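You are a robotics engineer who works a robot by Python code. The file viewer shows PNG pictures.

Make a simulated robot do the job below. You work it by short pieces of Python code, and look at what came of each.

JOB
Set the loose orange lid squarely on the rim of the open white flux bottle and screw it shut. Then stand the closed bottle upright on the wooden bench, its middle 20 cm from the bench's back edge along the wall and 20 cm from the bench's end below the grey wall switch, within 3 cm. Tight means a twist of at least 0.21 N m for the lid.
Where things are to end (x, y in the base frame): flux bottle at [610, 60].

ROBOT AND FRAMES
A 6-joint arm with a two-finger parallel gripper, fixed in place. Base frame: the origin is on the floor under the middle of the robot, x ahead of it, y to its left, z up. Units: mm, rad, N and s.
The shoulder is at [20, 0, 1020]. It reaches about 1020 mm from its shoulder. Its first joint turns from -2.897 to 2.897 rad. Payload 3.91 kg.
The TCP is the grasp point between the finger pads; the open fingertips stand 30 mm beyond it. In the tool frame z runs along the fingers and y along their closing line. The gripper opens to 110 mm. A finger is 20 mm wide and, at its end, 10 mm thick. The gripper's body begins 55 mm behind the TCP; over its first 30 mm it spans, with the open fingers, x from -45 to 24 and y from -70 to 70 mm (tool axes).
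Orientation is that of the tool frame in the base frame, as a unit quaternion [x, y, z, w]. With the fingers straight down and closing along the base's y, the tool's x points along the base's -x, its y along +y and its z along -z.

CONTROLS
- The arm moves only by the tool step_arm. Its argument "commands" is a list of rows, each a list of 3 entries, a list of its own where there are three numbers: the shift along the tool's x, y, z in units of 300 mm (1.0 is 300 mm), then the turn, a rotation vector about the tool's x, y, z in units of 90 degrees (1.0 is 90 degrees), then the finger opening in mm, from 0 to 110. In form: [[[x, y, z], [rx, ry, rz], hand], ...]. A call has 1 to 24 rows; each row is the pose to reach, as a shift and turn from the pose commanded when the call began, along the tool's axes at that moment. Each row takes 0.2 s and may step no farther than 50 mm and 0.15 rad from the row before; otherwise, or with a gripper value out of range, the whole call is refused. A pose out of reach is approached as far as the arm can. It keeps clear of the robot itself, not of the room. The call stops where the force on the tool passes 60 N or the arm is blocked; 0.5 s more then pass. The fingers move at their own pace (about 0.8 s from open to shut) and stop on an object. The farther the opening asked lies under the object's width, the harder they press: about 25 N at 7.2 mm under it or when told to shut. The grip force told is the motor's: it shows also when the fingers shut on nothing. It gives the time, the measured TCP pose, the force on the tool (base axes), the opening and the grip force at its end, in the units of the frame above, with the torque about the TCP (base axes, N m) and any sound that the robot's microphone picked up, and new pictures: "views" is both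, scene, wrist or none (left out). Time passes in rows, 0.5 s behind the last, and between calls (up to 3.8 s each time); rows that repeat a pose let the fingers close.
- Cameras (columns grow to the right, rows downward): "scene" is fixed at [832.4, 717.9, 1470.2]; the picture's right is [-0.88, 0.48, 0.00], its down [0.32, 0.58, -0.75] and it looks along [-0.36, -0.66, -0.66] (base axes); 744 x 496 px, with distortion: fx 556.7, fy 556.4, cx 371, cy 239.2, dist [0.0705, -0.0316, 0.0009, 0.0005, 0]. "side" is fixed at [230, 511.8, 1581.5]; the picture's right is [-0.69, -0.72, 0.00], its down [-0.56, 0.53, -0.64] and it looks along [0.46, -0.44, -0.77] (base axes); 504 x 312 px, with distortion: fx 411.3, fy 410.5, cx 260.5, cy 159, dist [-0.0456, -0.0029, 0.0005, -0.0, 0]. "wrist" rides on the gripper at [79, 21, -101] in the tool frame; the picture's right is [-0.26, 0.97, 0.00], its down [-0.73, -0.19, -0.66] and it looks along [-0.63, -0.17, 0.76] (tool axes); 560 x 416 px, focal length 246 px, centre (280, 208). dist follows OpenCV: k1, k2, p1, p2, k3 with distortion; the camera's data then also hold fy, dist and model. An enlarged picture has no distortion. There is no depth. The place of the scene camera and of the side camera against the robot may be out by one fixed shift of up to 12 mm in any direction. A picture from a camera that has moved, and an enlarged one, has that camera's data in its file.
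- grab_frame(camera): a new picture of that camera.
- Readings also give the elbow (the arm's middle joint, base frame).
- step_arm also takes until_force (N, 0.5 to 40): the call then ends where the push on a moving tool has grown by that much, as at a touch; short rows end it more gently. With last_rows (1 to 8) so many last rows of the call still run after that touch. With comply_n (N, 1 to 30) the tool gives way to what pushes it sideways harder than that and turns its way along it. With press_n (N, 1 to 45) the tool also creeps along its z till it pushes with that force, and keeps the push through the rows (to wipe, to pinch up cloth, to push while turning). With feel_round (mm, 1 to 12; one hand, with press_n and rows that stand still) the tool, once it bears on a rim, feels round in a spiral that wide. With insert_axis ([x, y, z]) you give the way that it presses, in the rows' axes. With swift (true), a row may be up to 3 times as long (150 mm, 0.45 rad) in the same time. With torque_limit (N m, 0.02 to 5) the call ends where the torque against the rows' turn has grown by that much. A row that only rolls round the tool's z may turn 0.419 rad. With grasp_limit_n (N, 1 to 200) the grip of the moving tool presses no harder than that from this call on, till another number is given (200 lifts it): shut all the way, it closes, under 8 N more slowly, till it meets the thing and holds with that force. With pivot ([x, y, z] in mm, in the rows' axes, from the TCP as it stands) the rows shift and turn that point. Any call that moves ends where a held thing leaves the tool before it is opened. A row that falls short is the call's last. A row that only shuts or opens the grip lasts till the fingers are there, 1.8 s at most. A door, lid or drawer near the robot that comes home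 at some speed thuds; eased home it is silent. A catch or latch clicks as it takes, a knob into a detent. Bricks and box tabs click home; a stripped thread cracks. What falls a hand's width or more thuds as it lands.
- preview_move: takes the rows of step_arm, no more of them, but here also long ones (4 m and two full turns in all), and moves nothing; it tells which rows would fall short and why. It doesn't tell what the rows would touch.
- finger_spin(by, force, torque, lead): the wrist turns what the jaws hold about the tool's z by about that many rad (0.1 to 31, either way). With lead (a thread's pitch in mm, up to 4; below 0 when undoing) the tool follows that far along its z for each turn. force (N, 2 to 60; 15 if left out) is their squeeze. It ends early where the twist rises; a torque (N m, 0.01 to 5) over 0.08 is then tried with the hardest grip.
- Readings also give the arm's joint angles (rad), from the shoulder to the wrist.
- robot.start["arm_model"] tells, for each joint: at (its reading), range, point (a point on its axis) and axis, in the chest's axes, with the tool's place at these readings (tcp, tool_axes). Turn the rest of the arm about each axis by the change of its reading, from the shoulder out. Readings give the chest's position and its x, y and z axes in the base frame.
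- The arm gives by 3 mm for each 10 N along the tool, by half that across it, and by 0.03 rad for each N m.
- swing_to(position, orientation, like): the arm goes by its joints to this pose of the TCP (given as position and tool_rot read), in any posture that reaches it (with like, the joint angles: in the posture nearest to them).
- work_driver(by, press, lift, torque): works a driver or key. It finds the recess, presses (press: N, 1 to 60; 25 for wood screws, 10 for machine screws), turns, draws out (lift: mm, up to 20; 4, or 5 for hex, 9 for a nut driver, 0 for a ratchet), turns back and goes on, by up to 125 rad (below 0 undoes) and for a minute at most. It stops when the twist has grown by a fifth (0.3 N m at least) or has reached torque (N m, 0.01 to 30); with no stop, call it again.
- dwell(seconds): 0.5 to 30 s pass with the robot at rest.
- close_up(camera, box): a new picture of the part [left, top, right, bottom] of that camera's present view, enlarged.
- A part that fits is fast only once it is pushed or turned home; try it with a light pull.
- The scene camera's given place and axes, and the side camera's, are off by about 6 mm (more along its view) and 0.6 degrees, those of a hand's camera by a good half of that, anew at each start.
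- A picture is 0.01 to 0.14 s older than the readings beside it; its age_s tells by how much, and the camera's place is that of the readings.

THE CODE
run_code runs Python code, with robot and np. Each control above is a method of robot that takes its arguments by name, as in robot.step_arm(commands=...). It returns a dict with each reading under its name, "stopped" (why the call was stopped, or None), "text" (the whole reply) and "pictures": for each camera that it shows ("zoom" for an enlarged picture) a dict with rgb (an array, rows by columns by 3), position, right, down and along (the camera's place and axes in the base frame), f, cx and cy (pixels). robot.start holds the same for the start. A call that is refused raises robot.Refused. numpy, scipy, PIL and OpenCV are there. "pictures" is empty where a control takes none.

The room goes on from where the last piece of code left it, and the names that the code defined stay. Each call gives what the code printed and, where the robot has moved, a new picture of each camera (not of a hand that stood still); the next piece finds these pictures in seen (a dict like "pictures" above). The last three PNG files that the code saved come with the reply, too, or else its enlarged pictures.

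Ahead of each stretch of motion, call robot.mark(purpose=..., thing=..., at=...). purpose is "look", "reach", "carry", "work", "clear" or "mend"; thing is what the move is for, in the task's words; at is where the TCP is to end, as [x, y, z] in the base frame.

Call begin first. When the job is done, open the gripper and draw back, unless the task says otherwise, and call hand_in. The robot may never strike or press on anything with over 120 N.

Request:
begin()

```text
The code runs in /workdir/runs/start0.
time: 0.0
position: [476.4, -180.3, 1092.9]
tool_rot: [0.0, 1.0, 0.0, 0.0]
ft_force: [0.2, 0.8, -0.4]
moment: [0.01, -0.01, -0.02]
grip_width: 109.8
grasp_force: 0.0
joint angles: [0.375, 0.337, 0.0, 1.487, 0.0, 1.316, -0.375]
elbow: [122.6, -43.2, 1428.2]
chest position: [0.1, -0.8, 1020.4]
chest axes: [[1.0, 0.0, 0.0], [0.0, 1.0, 0.0], [0.0, 0.0, 1.0]]
at 0 s; pictures: scene, wrist, side
```

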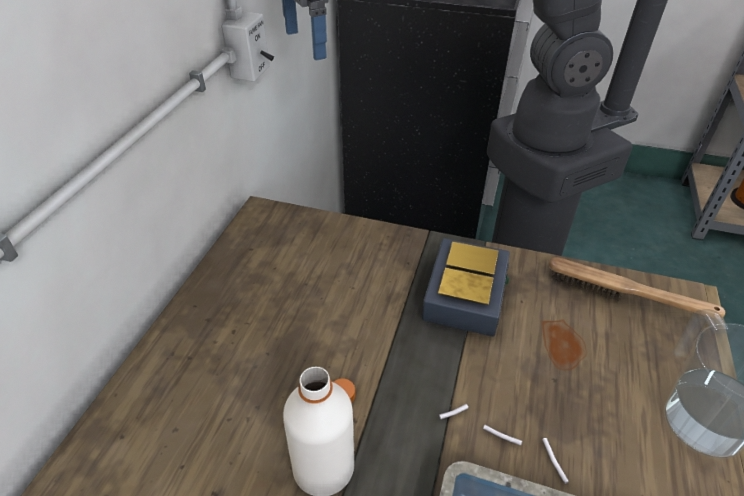

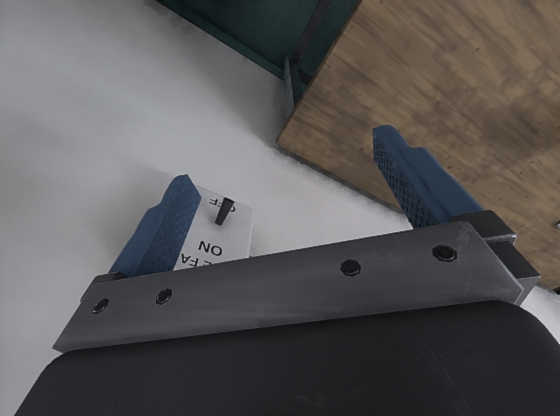

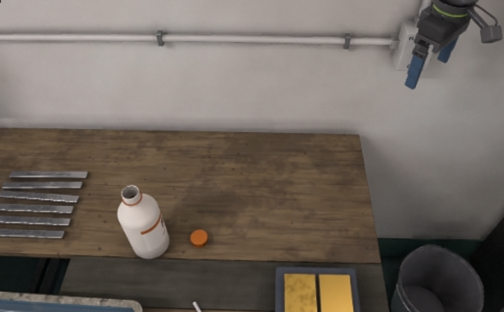

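```python
import json
s=robot.start
for k,v in s.items():
    if k=='pictures':
        for c,p in v.items():
            print(c,{a:(b if a!='rgb' else b.shape) for a,b in p.items()})
    else: print(k,v)
from PIL import Image
z1=robot.close_up(camera='scene',box=[250,350,410,496])
print(z1['text'])
z2=robot.close_up(camera='side',box=[100,170,230,275])
print(z2['text'])
for z in (z1,z2):
    for c,p in z['pictures'].items():
        print(c,{a:(b if a!='rgb' else b.shape) for a,b in p.items()})
```

```text
stopped None
text time: 0.0
position: [476.4, -180.3, 1092.9]
tool_rot: [0.0, 1.0, 0.0, 0.0]
ft_force: [0.2, 0.8, -0.4]
moment: [0.01, -0.01, -0.02]
grip_width: 109.8
grasp_force: 0.0
joint angles: [0.375, 0.337, 0.0, 1.487, 0.0, 1.316, -0.375]
elbow: [122.6, -43.2, 1428.2]
chest position: [0.1, -0.8, 1020.4]
chest axes: [[1.0, 0.0, 0.0], [0.0, 1.0, 0.0], [0.0, 0.0, 1.0]]
time 0.0
position [476.4, -180.3, 1092.9]
tool_rot [0.0, 1.0, 0.0, 0.0]
ft_force [0.2, 0.8, -0.4]
moment [0.01, -0.01, -0.02]
grip_width 109.8
grasp_force 0.0
joint angles [0.375, 0.337, 0.0, 1.487, 0.0, 1.316, -0.375]
elbow [122.6, -43.2, 1428.2]
chest position [0.1, -0.8, 1020.4]
chest axes [[1.0, 0.0, 0.0], [0.0, 1.0, 0.0], [0.0, 0.0, 1.0]]
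scene {'position': array([ 832.4,  717.9, 1470.2]), 'right': array([-0.8777,  0.4791,  0.    ]), 'down': array([ 0.3162,  0.5793, -0.7513]), 'along': array([-0.36  , -0.6594, -0.66  ]), 'f': 556.7, 'cx': 371.0, 'cy': 239.2, 'fy': 556.4, 'dist': array([ 0.0705, -0.0316,  0.0009,  0.0005,  0.    ]), 'model': 'radial', 'age_s': 0.102, 'rgb': (496, 744, 3)}
wrist {'position': array([ 398. , -158.5, 1192.1]), 'right': array([0.2573, 0.9663, 0.0018]), 'down': array([ 0.7294, -0.1955,  0.6556]), 'along': array([ 0.6338, -0.1674, -0.7551]), 'f': 245.8, 'cx': 280.0, 'cy': 208.0, 'age_s': 0.021, 'rgb': (416, 560, 3)}
side {'position': array([ 230. ,  511.8, 1581.5]), 'right': array([-0.6888, -0.7249,  0.    ]), 'down': array([-0.5566,  0.5289, -0.6406]), 'along': array([ 0.4644, -0.4413, -0.7679]), 'f': 411.3, 'cx': 260.5, 'cy': 159.0, 'fy': 410.5, 'dist': array([-0.0456, -0.0029,  0.0005, -0.    ,  0.    ]), 'model': 'radial', 'age_s': 0.103, 'rgb': (312, 504, 3)}
arm_model {'at': [0.37612, 0.33737, 0.0, 1.48702, -0.00035, 1.31615, -0.37612], 'range': [[-2.86234, 2.86234], [-1.46608, 2.05949], [0.0, 0.0], [0.03491, 2.6529], [-2.86234, 2.86234], [-2.00713, 2.00713], [-3.00197, 3.00197]], 'point': [[20.0, 0.0, -170.0], [20.0, 0.0, 0.0], [58.8, -15.3, 118.9], [123.0, -40.6, 406.3], [231.2, -83.4, 345.1], [476.1, -180.1, 276.9], [476.2, -180.1, 206.9]], 'axis': [[0.0, 0.0, -1.0], [0.3672, 0.9301, 0.0], [0.0, 0.0, 0.0], [0.3672, 0.9301, 0.0], [0.9004, -0.3555, -0.2508], [0.3672, 0.9302, -0.0004], [0.0009, -0.0008, -1.0]], 'slides': [False, False, False, False, False, False, False], 'tcp': [476.3, -180.2, 71.9], 'tool_axes': [[-1.0, -0.0001, -0.0009], [-0.0001, 1.0, -0.0008], [0.0009, -0.0008, -1.0]]}
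3.50 times; it has an f, cx and cy of its own
2.94 times; it has an f, cx and cy of its own
zoom {'position': array([ 832.4,  717.9, 1470.2]), 'right': array([-0.8777,  0.4791,  0.    ]), 'down': array([ 0.3162,  0.5793, -0.7513]), 'along': array([-0.36  , -0.6594, -0.66  ]), 'f': 1947.1, 'cx': 514.4, 'cy': -385.5, 'age_s': 0.102, 'rgb': (500, 744, 3)}
zoom {'position': array([ 230. ,  511.8, 1581.5]), 'right': array([-0.6888, -0.7249,  0.    ]), 'down': array([-0.5566,  0.5289, -0.6406]), 'along': array([ 0.4644, -0.4413, -0.7679]), 'f': 1208.4, 'cx': 535.0, 'cy': -32.5, 'age_s': 0.103, 'rgb': (313, 504, 3)}
at 0 s; pictures: 002_zoom.png, 003_zoom.png
```

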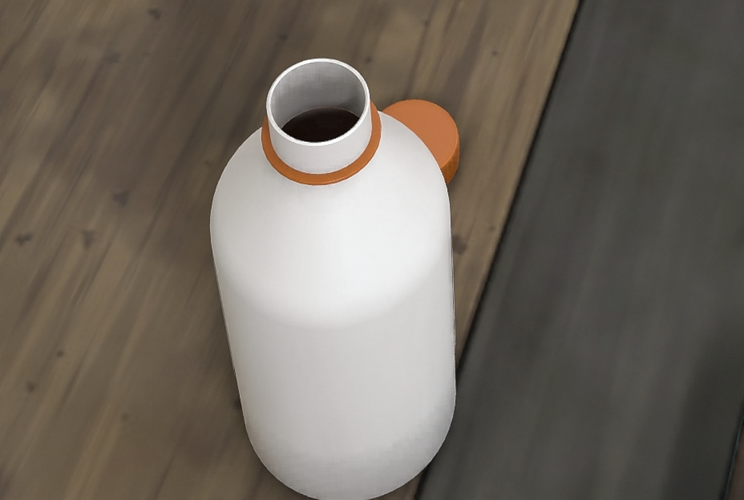

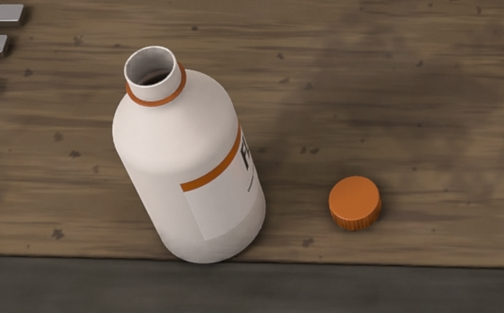

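```python
import cv2
from scipy.spatial.transform import Rotation as Rot
from scipy.optimize import least_squares
def ray(p,u,v):
    if 'dist' in p:
        K=np.array([[p['f'],0,p['cx']],[0,p.get('fy',p['f']),p['cy']],[0,0,1]])
        x,y=cv2.undistortPoints(np.array([[[u,v]]],float),K,np.array(p['dist']))[0,0]
    else:
        x=(u-p['cx'])/p['f'];y=(v-p['cy'])/p['f']
    d=np.array(p['right'])*x+np.array(p['down'])*y+np.array(p['along'])
    return np.array(p['position'],float),d/np.linalg.norm(d)
def proj(p,X):
    X=np.atleast_2d(X)-np.array(p['position'])
    c=np.stack([X@p['right'],X@p['down'],X@p['along']],1)
    if 'dist' in p:
        K=np.array([[p['f'],0,p['cx']],[0,p.get('fy',p['f']),p['cy']],[0,0,1]])
        return cv2.projectPoints(c,np.zeros(3),np.zeros(3),K,np.array(p['dist']))[0][:,0]
    return np.stack([c[:,0]/c[:,2]*p['f']+p['cx'],c[:,1]/c[:,2]*p['f']+p['cy']],1)
def tri(*rays):
    A=np.zeros((3,3));b=np.zeros(3)
    for o,d in rays:
        M=np.eye(3)-np.outer(d,d);A+=M;b+=M@o
    X=np.linalg.solve(A,b)
    return X,[np.linalg.norm(np.cross(X-o,d)) for o,d in rays]
def onz(p,u,v,z):
    o,d=ray(p,u,v);return o+d*(z-o[2])/d[2]
def zoom(cam,box,name=None):
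    r=robot.close_up(camera=cam,box=box);p=r['pictures']['zoom']
    if name: Image.fromarray(p['rgb']).save(name)
    return p
Z1=z1['pictures']['zoom'];Z2=z2['pictures']['zoom']
P=s['pictures']
print('neck',tri(ray(Z1,318,101),ray(Z2,150,66)))
print('lid',tri(ray(Z1,419,131),ray(Z2,355,197)))
print('corner',tri(ray(P['scene'],251,196),ray(P['side'],359,134),ray(P['wrist'],276,143)))
A1=zoom('scene',[270,355,394,437],'a1.png')
A2=zoom('side',[105,175,189,227],'a2.png')
A3=zoom('side',[140,215,224,267],'a3.png')
```

```text
neck (array([715.82555135, 382.46028936, 960.19719674]), [np.float64(2.9331398994064135), np.float64(2.9331398994064894)])
lid (array([645.42709002, 299.68975774, 784.58450381]), [np.float64(3.7169462290262016), np.float64(3.716946229026188)])
corner (array([ 602.52671632, -218.99090026,  765.43900053]), [np.float64(5.317849922116048), np.float64(4.355353032130685), np.float64(3.4787228051458867)])
at 0 s; pictures: a1.png, a2.png, a3.png
```

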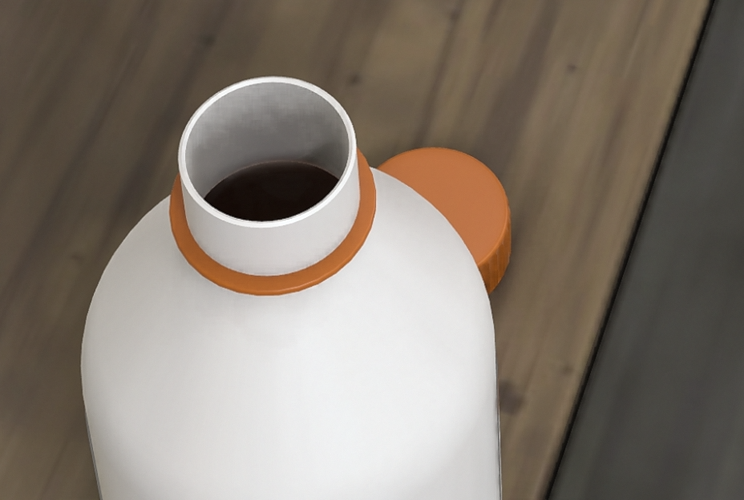

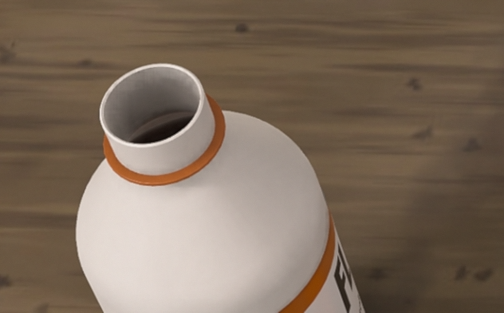

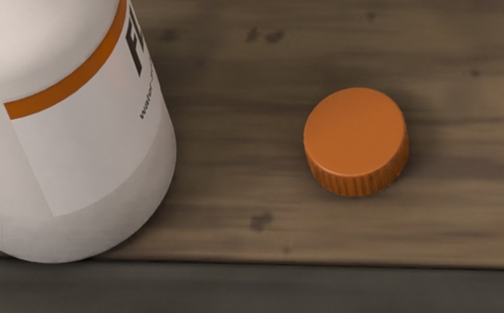

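```python
B1=zoom('scene',[230,175,354,257],'b1.png')
B2=zoom('side',[310,110,394,162],'b2.png')
B3=zoom('scene',[250,0,374,82],'b3.png')
for z in (765,):
    c=onz(P['side'],359,134,z);b=onz(P['side'],0,127,z);e=onz(P['side'],389,311,z)
    print(c,b,e)
    u=(b-c)/np.linalg.norm(b-c);w=(e-c)/np.linalg.norm(e-c);print(u,w,u@w,c+200*u+200*w)
    c=onz(P['scene'],251,196,z);b=onz(P['scene'],19,495,z);e=onz(P['scene'],716,286,z)
    print(c,b,e)
    u=(b-c)/np.linalg.norm(b-c);w=(e-c)/np.linalg.norm(e-c);print(u,w,u@w,c+200*u+200*w)
print('neck D',np.linalg.norm(onz(A1,178,155,960)-onz(A1,357,147,960)))
print('lid D',np.linalg.norm(onz(A3,304,135,784)-onz(A3,407,128,784)))
```

```text
[ 603.07270102 -213.91117291  765.        ] [1316.59085737  494.68754106  765.        ] [261.28303005 129.04869888 765.        ]
[0.70954859 0.70465651 0.        ] [-0.70589734  0.70831416  0.        ] -0.0017502789156154705 [603.80295004  68.68296082 765.        ]
[ 602.87186407 -227.97290675  765.        ] [1059.10603135  225.0065971   765.        ] [-13.7903416  403.47789239 765.        ]
[0.70963343 0.70457107 0.        ] [-0.6986794  0.7154349  0.       ] 0.008268481863548144 [605.06266978  56.02828853 765.        ]
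neck D 32.018755850622135
lid D 37.74907853641769
at 0 s; pictures: b1.png, b2.png, b3.png
```

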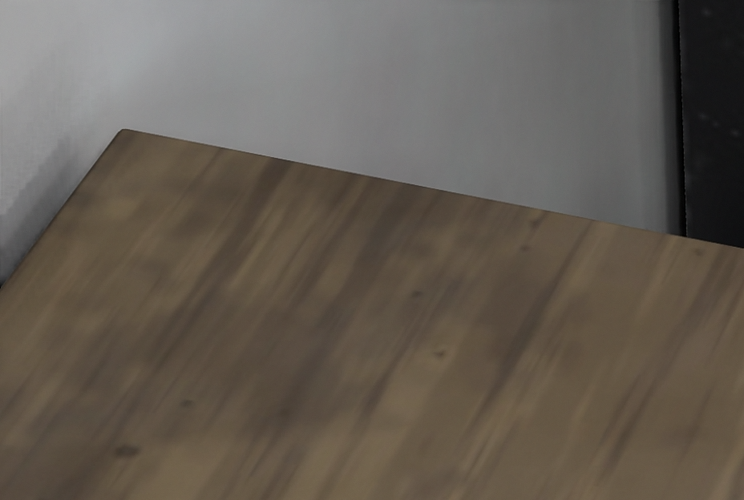

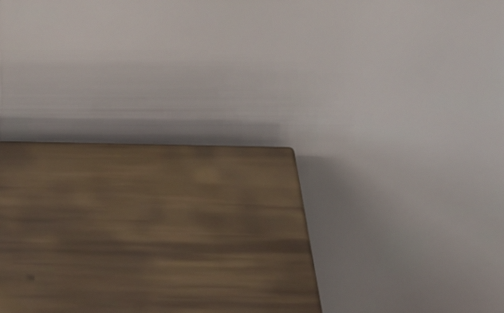

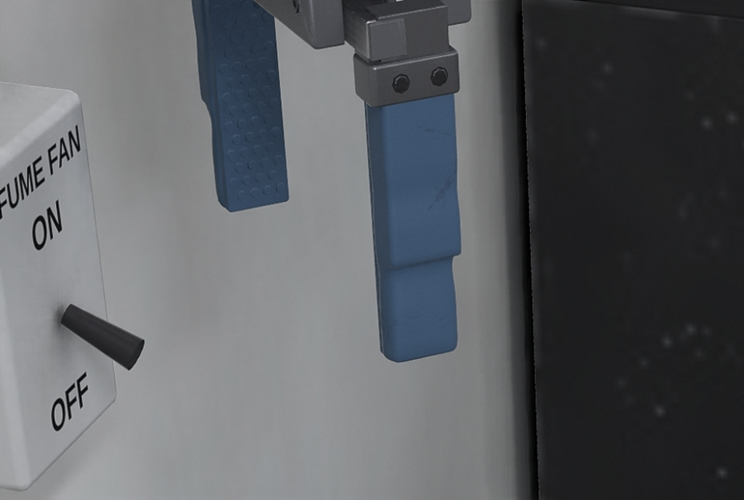

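```python
def pose(r): return np.array(r['position'],float),Rot.from_quat(r['tool_rot'])
def draw(p,pts,name,col=(0,255,0),sc=1,lines=None):
    im=p['rgb'].copy()
    if sc!=1: im=cv2.resize(im,None,fx=sc,fy=sc,interpolation=cv2.INTER_CUBIC)
    for u,v in proj(p,np.array(pts)):
        cv2.circle(im,(int(round((u+.5)*sc-.5)),int(round((v+.5)*sc-.5))),1,col,-1)
    Image.fromarray(im).save(name)
p0,R0=pose(s)
tips=[p0+R0.apply([x,y,30]) for x in(-10,10) for y in (-65,-55,55,65)]
G1=zoom('side',[390,45,474,97])
G2=zoom('side',[380,0,504,95],'g2.png')
draw(G1,tips,'g1.png',sc=2);draw(B3,tips,'b3.png',sc=1)
print(proj(G1,tips));print(proj(B3,tips))
```

```text
[[287.16663568  83.49126179]
 [272.19844867  95.29677199]
 [ 96.62832346 233.77011571]
 [ 79.60294541 247.19814638]
 [337.64346971 108.48286967]
 [322.77523318 120.55092531]
 [148.24981852 262.20742971]
 [131.31322465 275.95430256]]
[[209.68837195 255.33735271]
 [222.13775138 266.78764401]
 [370.49468239 403.23862828]
 [385.11363419 416.68437934]
 [270.33113139 243.00578104]
 [283.08197557 254.29694922]
 [434.94341656 388.77377651]
 [449.89891766 402.01721952]]
at 0 s; pictures: g2.png, g1.png, b3.png
```

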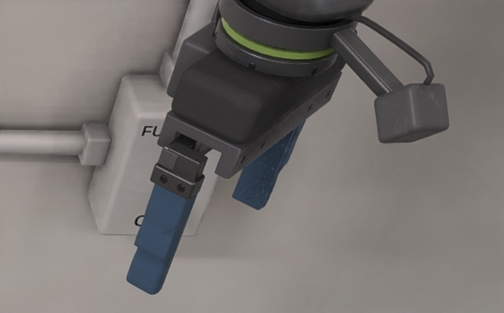

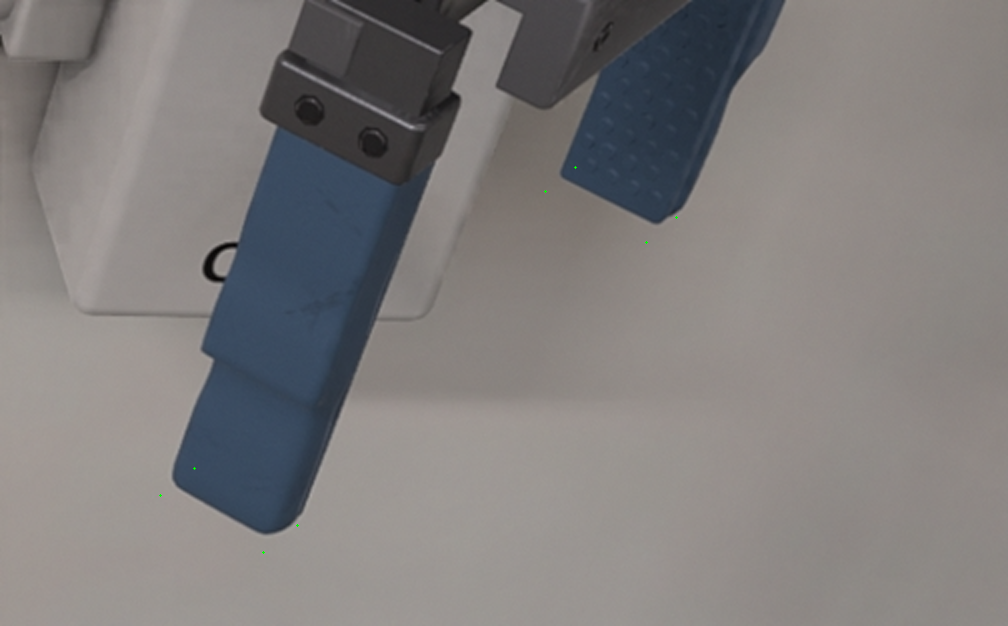

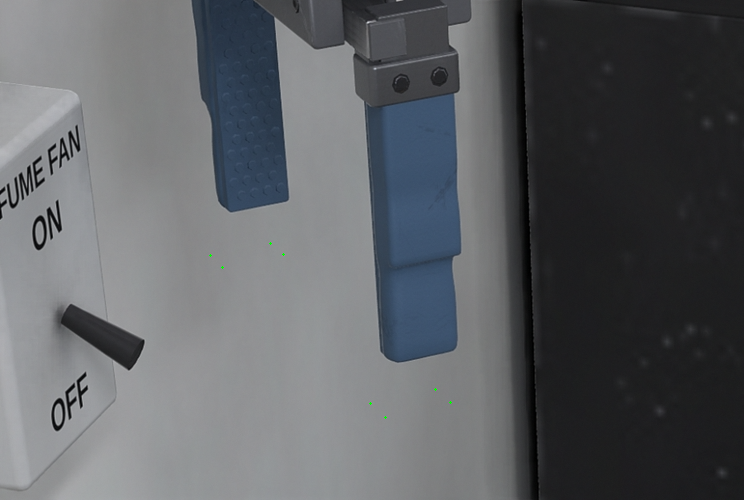

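```python
print('lever tip',tri(ray(B3,138,355+55),ray(P['wrist'],229,201)))
print('lever base',tri(ray(B3,66,315+55),ray(P['wrist'],219,223)))
print('box corner',tri(ray(G1,42,156-0),ray(B3,28,489+55)))
def yawR(a): return Rot.from_euler('z',a)*Rot.from_quat([0,1,0,0])
cmd={'p':p0.copy(),'R':R0}
def rows_from(poses):
    out=[]
    for p,R,g in poses:
        d=cmd['R'].inv().apply(np.array(p)-cmd['p'])/300
        rv=(cmd['R'].inv()*R).as_rotvec()/(np.pi/2)
        out.append([d.tolist(),rv.tolist(),float(g)])
    return out
def ease(n,a=0.25):
    t=np.linspace(0,1,2001);v=np.clip(np.minimum(t,1-t)/a,0,1);c=np.cumsum(v);c/=c[-1]
    return np.interp(np.arange(1,n+1)/n,t,c)
def check(poses):
    pp=[cmd['p']]+[np.array(x[0]) for x in poses];RR=[cmd['R']]+[x[1] for x in poses]
    print('rows',len(poses),'max step',max(np.linalg.norm(b-a) for a,b in zip(pp,pp[1:])),'max turn',max((a.inv()*b).magnitude() for a,b in zip(RR,RR[1:])))
log=[]
def run(poses,**k):
    r=robot.step_arm(commands=rows_from(poses),**k)
    if r['stopped'] is None:
        cmd['p']=np.array(poses[-1][0],float);cmd['R']=poses[-1][1]
    else:
        cmd['p'],cmd['R']=pose(r)
    log.append(r);print(r['text'])
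    return r
def bez(pts,ss):
    pts=np.array(pts,float);t=np.linspace(0,1,1001)
    from math import comb
    n=len(pts)-1
    C=sum(comb(n,i)*((1-t)**(n-i)*t**i)[:,None]*pts[i] for i in range(n+1))
    L=np.r_[0,np.cumsum(np.linalg.norm(np.diff(C,axis=0),axis=1))];L/=L[-1]
    return np.stack([np.interp(ss,L,C[:,j]) for j in range(3)],1)
yaw1=np.radians(49)
ss=ease(15)
path=bez([p0,[490,60,1080],[618,262,965]],ss)
poses=[(p,yawR(yaw1*t),110-(110-62)*t) for p,t in zip(path,ss)]
check(poses);print(path.round())
print(robot.preview_move(commands=rows_from(poses))['text'])
W0=zoom('wrist',[130,90,450,328],'w0.png')
draw(W0,tips,'w0.png',sc=2)
```

```text
lever tip (array([ 518.46044516, -236.39413424, 1024.32345811]), [np.float64(0.7905942875504101), np.float64(0.7905942875504277)])
lever base (array([ 534.13617586, -251.3949869 , 1033.89818825]), [np.float64(0.25180525805893406), np.float64(0.25180525805926907)])
box corner (array([ 560.65269207, -232.2541346 ,  993.12168253]), [np.float64(2.1711448952257375), np.float64(2.1711448952257446)])
rows 15 max step 43.55122335634599 max turn 0.07601878519797536
[[ 477. -174. 1093.]
 [ 478. -157. 1091.]
 [ 481. -128. 1089.]
 [ 486.  -89. 1084.]
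 [ 493.  -46. 1077.]
 [ 503.   -5. 1069.]
 [ 514.   36. 1058.]
 [ 527.   76. 1047.]
 [ 542.  115. 1033.]
 [ 558.  152. 1019.]
 [ 576.  189. 1003.]
 [ 594.  221.  987.]
 [ 607.  244.  975.]
 [ 615.  258.  967.]
 [ 618.  262.  965.]]
every row is in reach
at 0 s; pictures: scene, wrist, side, w0.png
```

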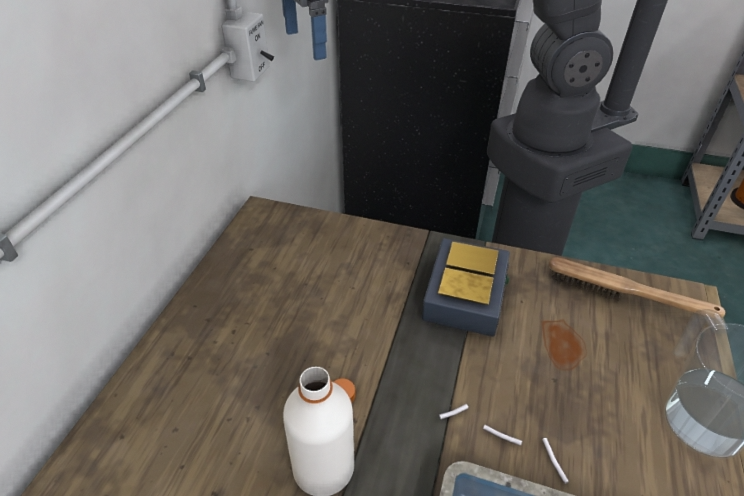

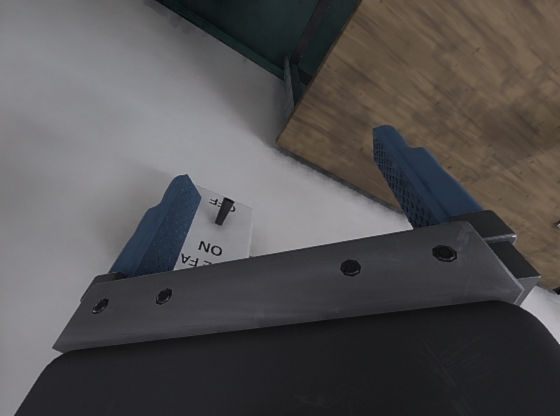

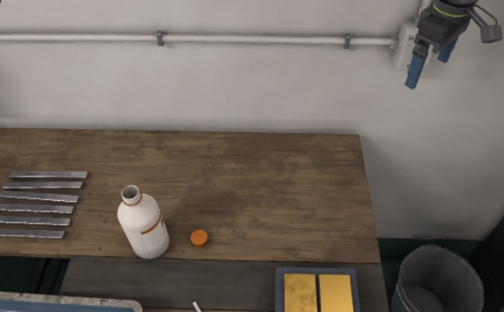

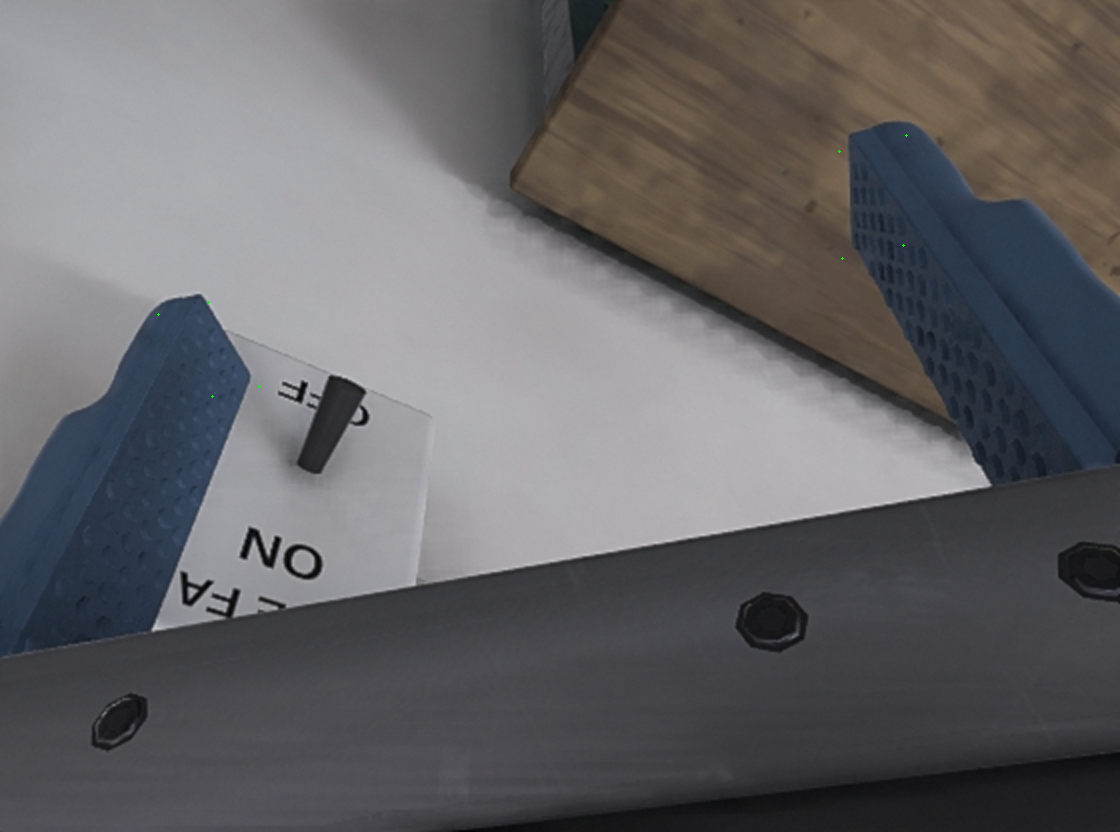

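```python
W0a=zoom('wrist',[330,105,424,175]);W0b=zoom('wrist',[150,160,244,230]);W0c=zoom('wrist',[235,110,329,180]);W0d=zoom('wrist',[270,0,560,215])
ss=ease(15)
path=bez([p0,[480,70,1085],[620,266,955]],ss)
tt=np.clip((ss-0.08)/0.92,0,1)
poses=[(p,yawR(yaw1*t),110-(110-62)*t) for p,t in zip(path,tt)]
check(poses)
robot.mark(purpose='reach',thing='orange lid',at=[645,300,798])
r1=run(poses)
```

```text
rows 15 max step 44.49726408478047 max turn 0.0826291143456254
time: 3.5
position: [621.2, 265.6, 953.6]
tool_rot: [-0.416, 0.909, 0.001, 0.0]
ft_force: [1.4, -0.2, -0.5]
moment: [0.04, 0.04, 0.0]
grip_width: 61.8
grasp_force: 0.0
joint angles: [-0.415, 0.834, 0.0, 1.086, 0.003, 1.22, -0.442]
elbow: [284.3, 115.1, 1324.1]
joints allow a turn about the tool's z of: [3.316, -2.443]
chest position: [0.1, -0.8, 1020.4]
chest axes: [[1.0, 0.0, 0.0], [0.0, 1.0, 0.0], [0.0, 0.0, 1.0]]
at 4 s; pictures: scene, wrist, side, 016_zoom.png, 017_zoom.png, 018_zoom.png
```

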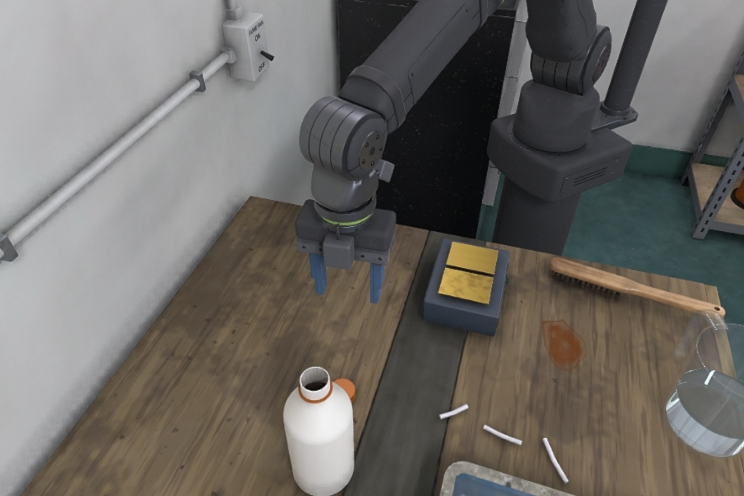

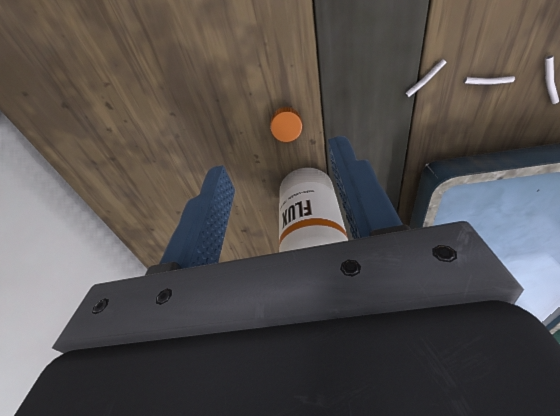

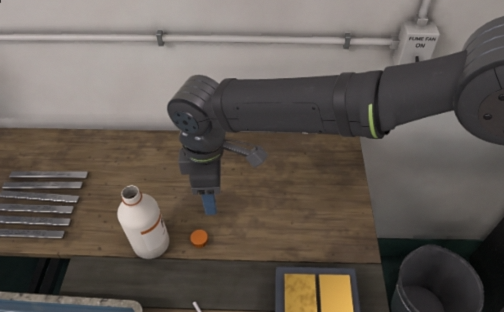

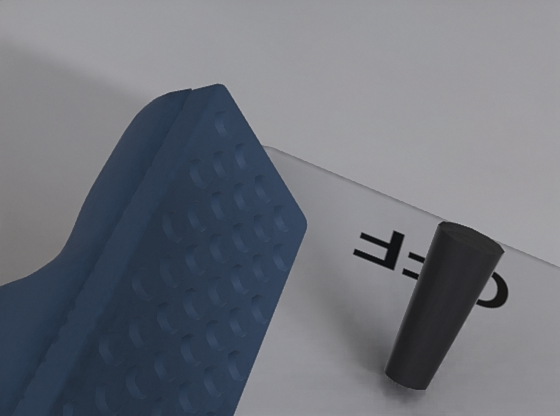

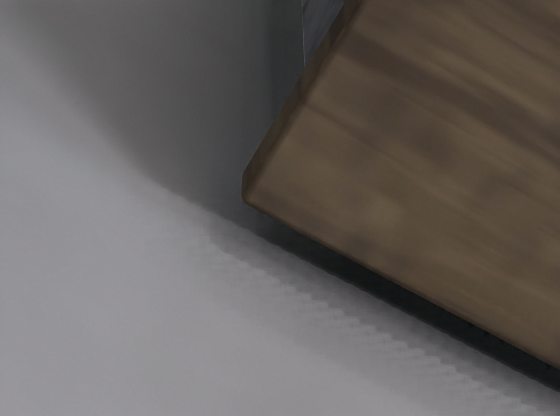

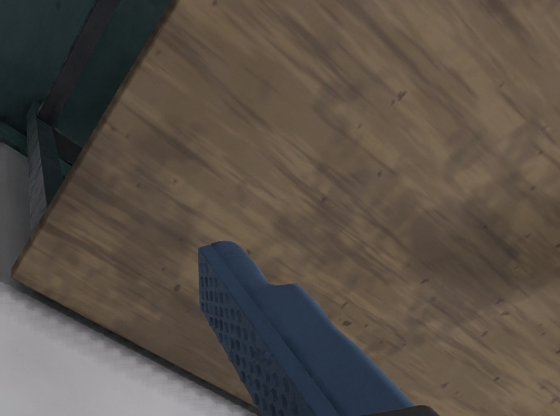

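```python
S1=dict(seen)
p1,R1=pose(r1)
C1=zoom('scene',[288,245,412,327],'c1.png')
C2=zoom('side',[165,195,249,247]);Image.fromarray(C2['rgb']).resize((1008,626),Image.BICUBIC).save('c2.png')
W1=zoom('wrist',[200,95,360,214]);Image.fromarray(W1['rgb']).resize((1120,832),Image.BICUBIC).save('w1.png')
print({k:v for k,v in S1['wrist'].items() if k!='rgb'})
for pic,(p,R) in ((P['wrist'],(p0,R0)),(S1['wrist'],(p1,R1))):
    print(R.inv().apply(pic['position']-p),R.inv().apply(np.array([pic['right'],pic['down'],pic['along']])))
```

```text
{'position': array([ 553.4,  221.4, 1053.9]), 'right': array([-0.5612,  0.8277,  0.0023]), 'down': array([0.6254, 0.4223, 0.6562]), 'along': array([ 0.5421,  0.3696, -0.7546]), 'f': 245.8, 'cx': 280.0, 'cy': 208.0, 'age_s': 0.029}
[ 78.4  21.8 -99.2] [[-0.2573  0.9663 -0.0018]
 [-0.7294 -0.1955 -0.6556]
 [-0.6338 -0.1674  0.7551]]
[  77.68463003   22.60113295 -100.32376113] [[-2.59562891e-01  9.65745836e-01 -3.27012282e-04]
 [-7.28936477e-01 -1.96062842e-01 -6.55951114e-01]
 [-6.33429362e-01 -1.70036561e-01  7.54819542e-01]]
at 4 s; pictures: c1.png, c2.png, w1.png
```

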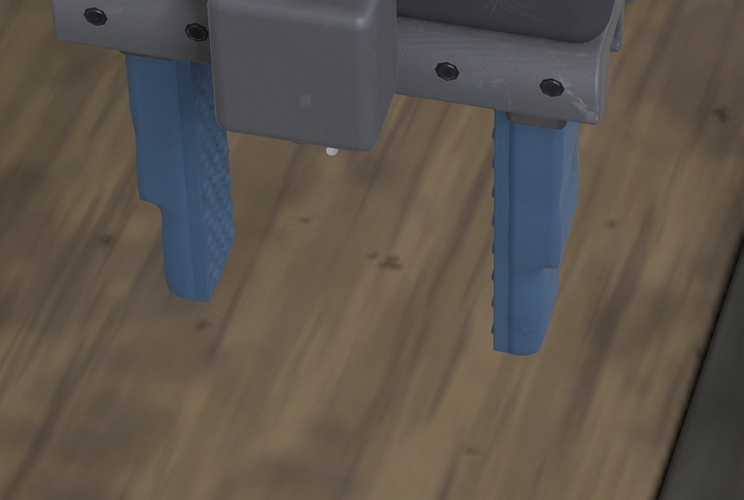

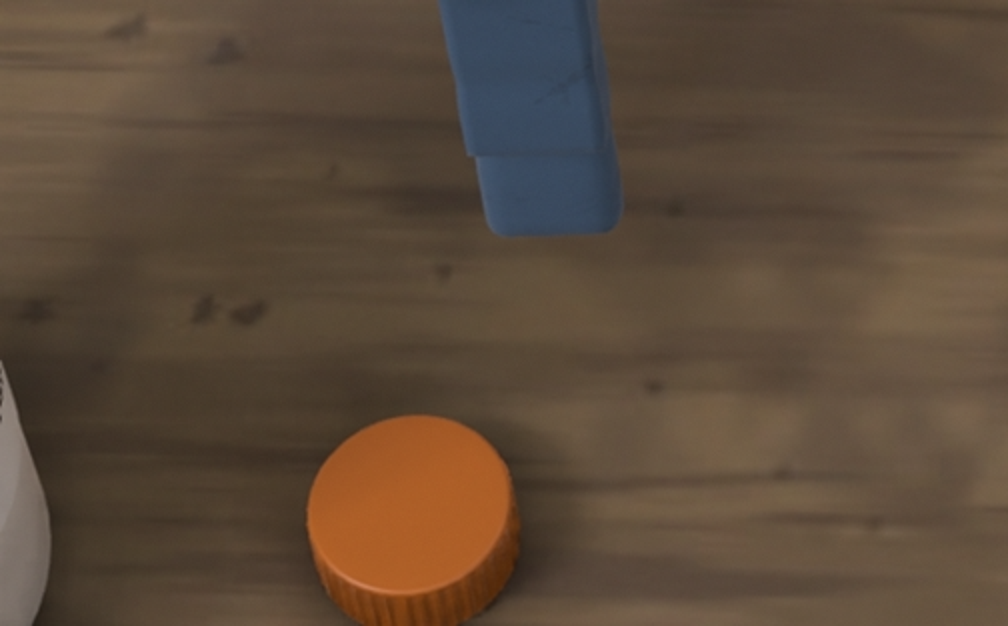

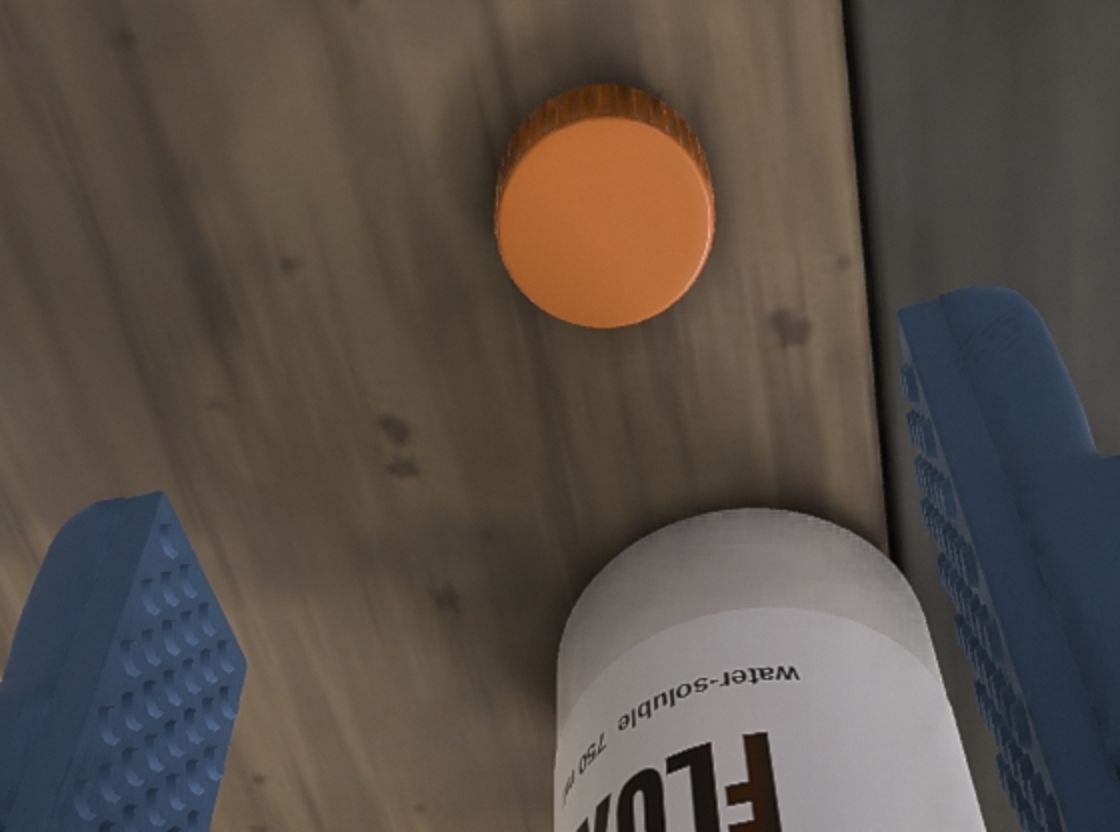

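```python
def up(p,name,sc=2):
    h,w=p['rgb'].shape[:2];Image.fromarray(p['rgb']).resize((w*sc,h*sc),Image.BICUBIC).save(name)
D1=zoom('scene',[420,385,586,496]);up(D1,'d1.png',1)
D2=zoom('side',[175,200,365,312]);up(D2,'d2.png')
W2=zoom('wrist',[390,20,560,146]);up(W2,'w2.png')
```

```text
at 4 s; pictures: d1.png, d2.png, w2.png
```

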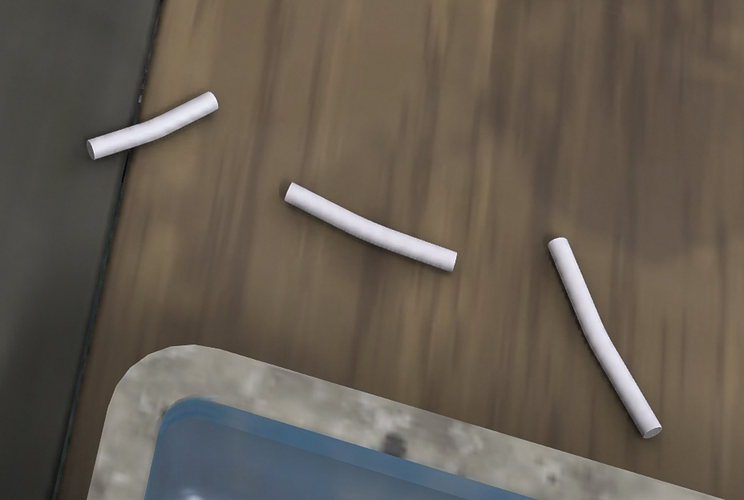

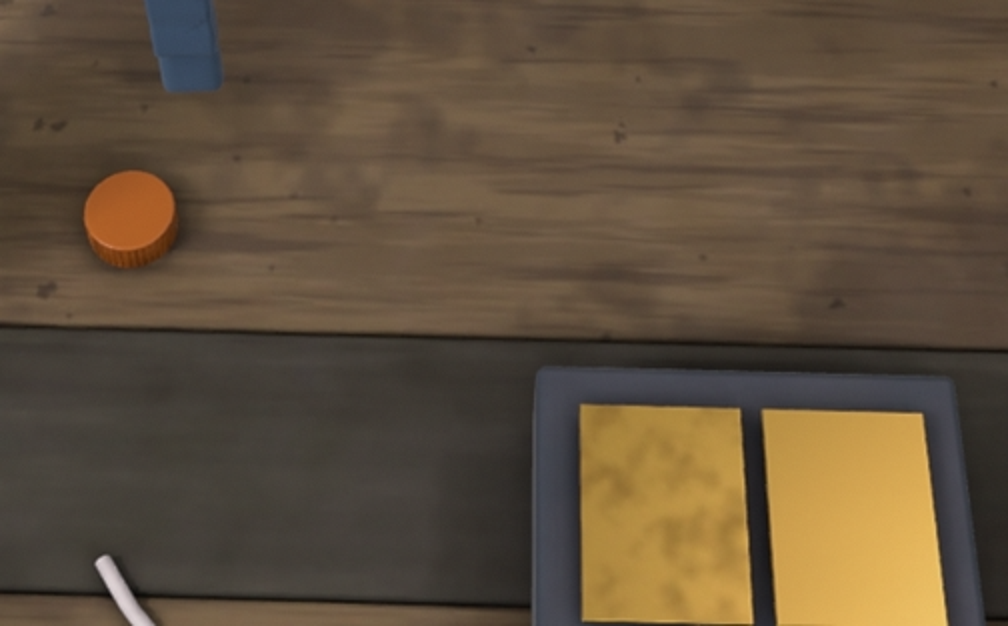

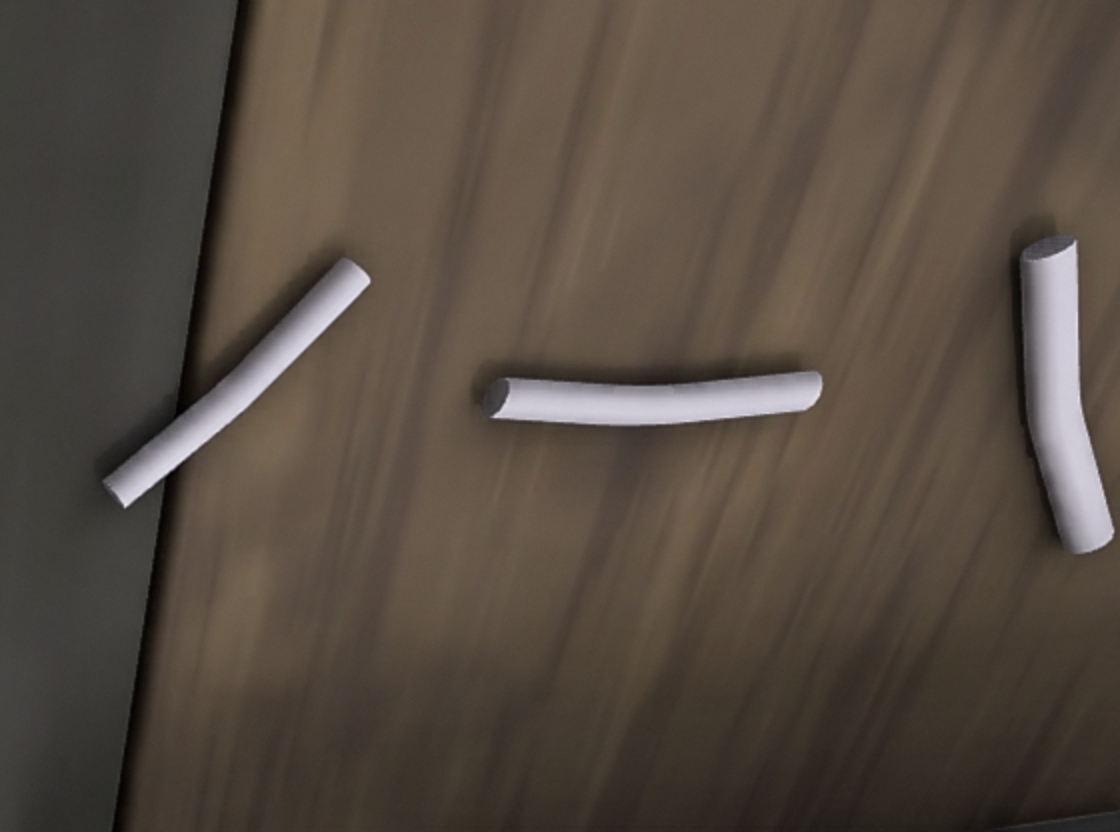

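```python
D3=zoom('scene',[410,230,534,312]);up(D3,'d3.png',1)
up(W0a,'w0a.png',1)
D4=zoom('scene',[210,230,396,354]);up(D4,'d4.png',1)
```

```text
at 4 s; pictures: d3.png, w0a.png, d4.png
```

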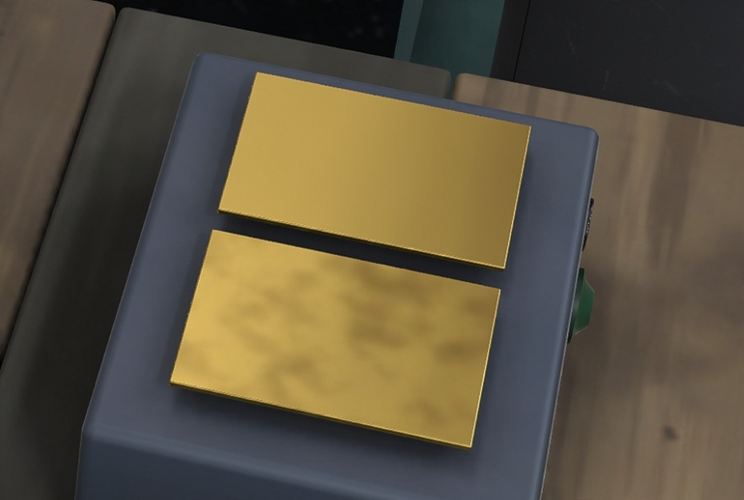

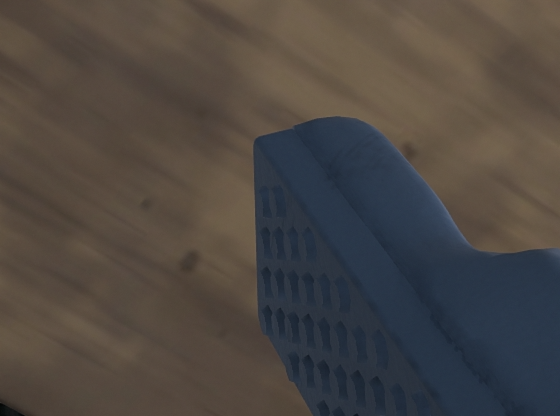

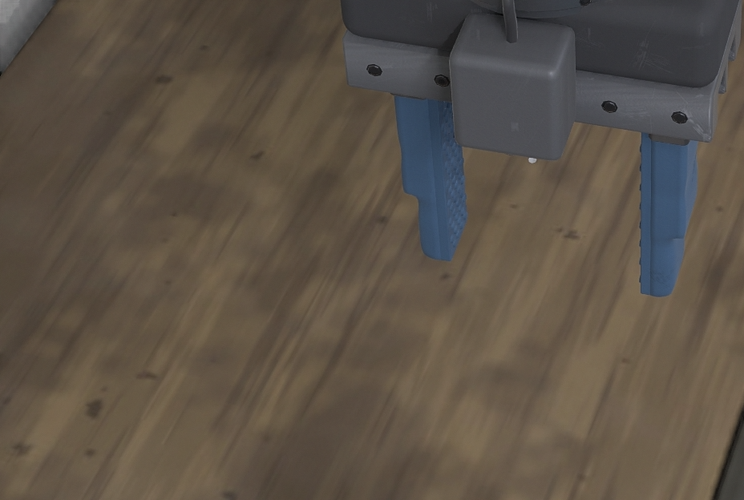

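```python
from scipy.ndimage import map_coordinates, gaussian_filter
def edge_ell(p,ell,angs,chan,sign=-1,w=5):
    (cx,cy),(a,b),th=ell;th=np.radians(th);im=gaussian_filter(p['rgb'].astype(float)@np.array(chan),0.7);out=[]
    for t in np.radians(angs):
        M=np.array([[np.cos(th),-np.sin(th)],[np.sin(th),np.cos(th)]])
        q=np.array([cx,cy])+M@[a*np.cos(t),b*np.sin(t)];n=M@[b*np.cos(t),a*np.sin(t)];n/=np.linalg.norm(n)
        k=np.arange(-w,w+.01,.1);v=map_coordinates(im,[q[1]+k*n[1],q[0]+k*n[0]],order=3);g=np.gradient(v)*sign
        out.append(q+n*k[np.argmax(g)])
    return np.array(out)
def ell5(pts):
    (c,ax,th)=cv2.fitEllipse(np.array(pts,np.float32));return (c,(ax[0]/2,ax[1]/2),th)
def show(p,pts,box,sc=3):
    im=cv2.resize(p['rgb'][box[1]:box[3],box[0]:box[2]],None,fx=sc,fy=sc,interpolation=cv2.INTER_CUBIC)
    for u,v in pts: cv2.circle(im,(int(round((u-box[0]+.5)*sc-.5)),int(round((v-box[1]+.5)*sc-.5))),1,(0,255,0),-1)
    return im
al=np.arange(0,360,10)
nA1=edge_ell(A1,ell5([(178,158),(270,76),(357,146),(262,227),(200,106),(335,198)]),al,[0,.5,.5],w=3)
nA2=edge_ell(A2,ell5([(99,113),(160,63),(203,96),(143,147),(120,78),(185,131)]),al,[0,.5,.5],w=2.5)
lA3=edge_ell(A3,ell5([(304,135),(358,87),(407,128),(354,176),(320,101),(392,162)]),al,[1,0,-.3],w=3)
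lW1=edge_ell(W1,ell5([(248,112),(303,58),(357,111),(302,164),(264,73),(340,149)]),al,[1,0,-.3],w=3)
lA1=edge_ell(A1,ell5([(380,166),(432,147),(490,170),(509,212),(500,243),(480,264),(405,152)]),al,[1,0,-.3],w=3)
lA1=np.array([q for q in lA1 if q[1]<166+(q[0]-385)*0.98])
ims=[show(A1,nA1,(165,50,375,250),2),show(A2,nA2,(85,40,225,173),3),show(A3,lA3,(285,70,425,203),3),show(W1,lW1,(232,38,372,171),3),show(A1,lA1,(330,120,540,320),2)]
ims=[cv2.resize(i,(420,400)) for i in ims]+[np.zeros((400,420,3),np.uint8)]
Image.fromarray(np.vstack([np.hstack(ims[:3]),np.hstack(ims[3:])])).save('e.png')
```

```text
at 4 s; pictures: e.png
```

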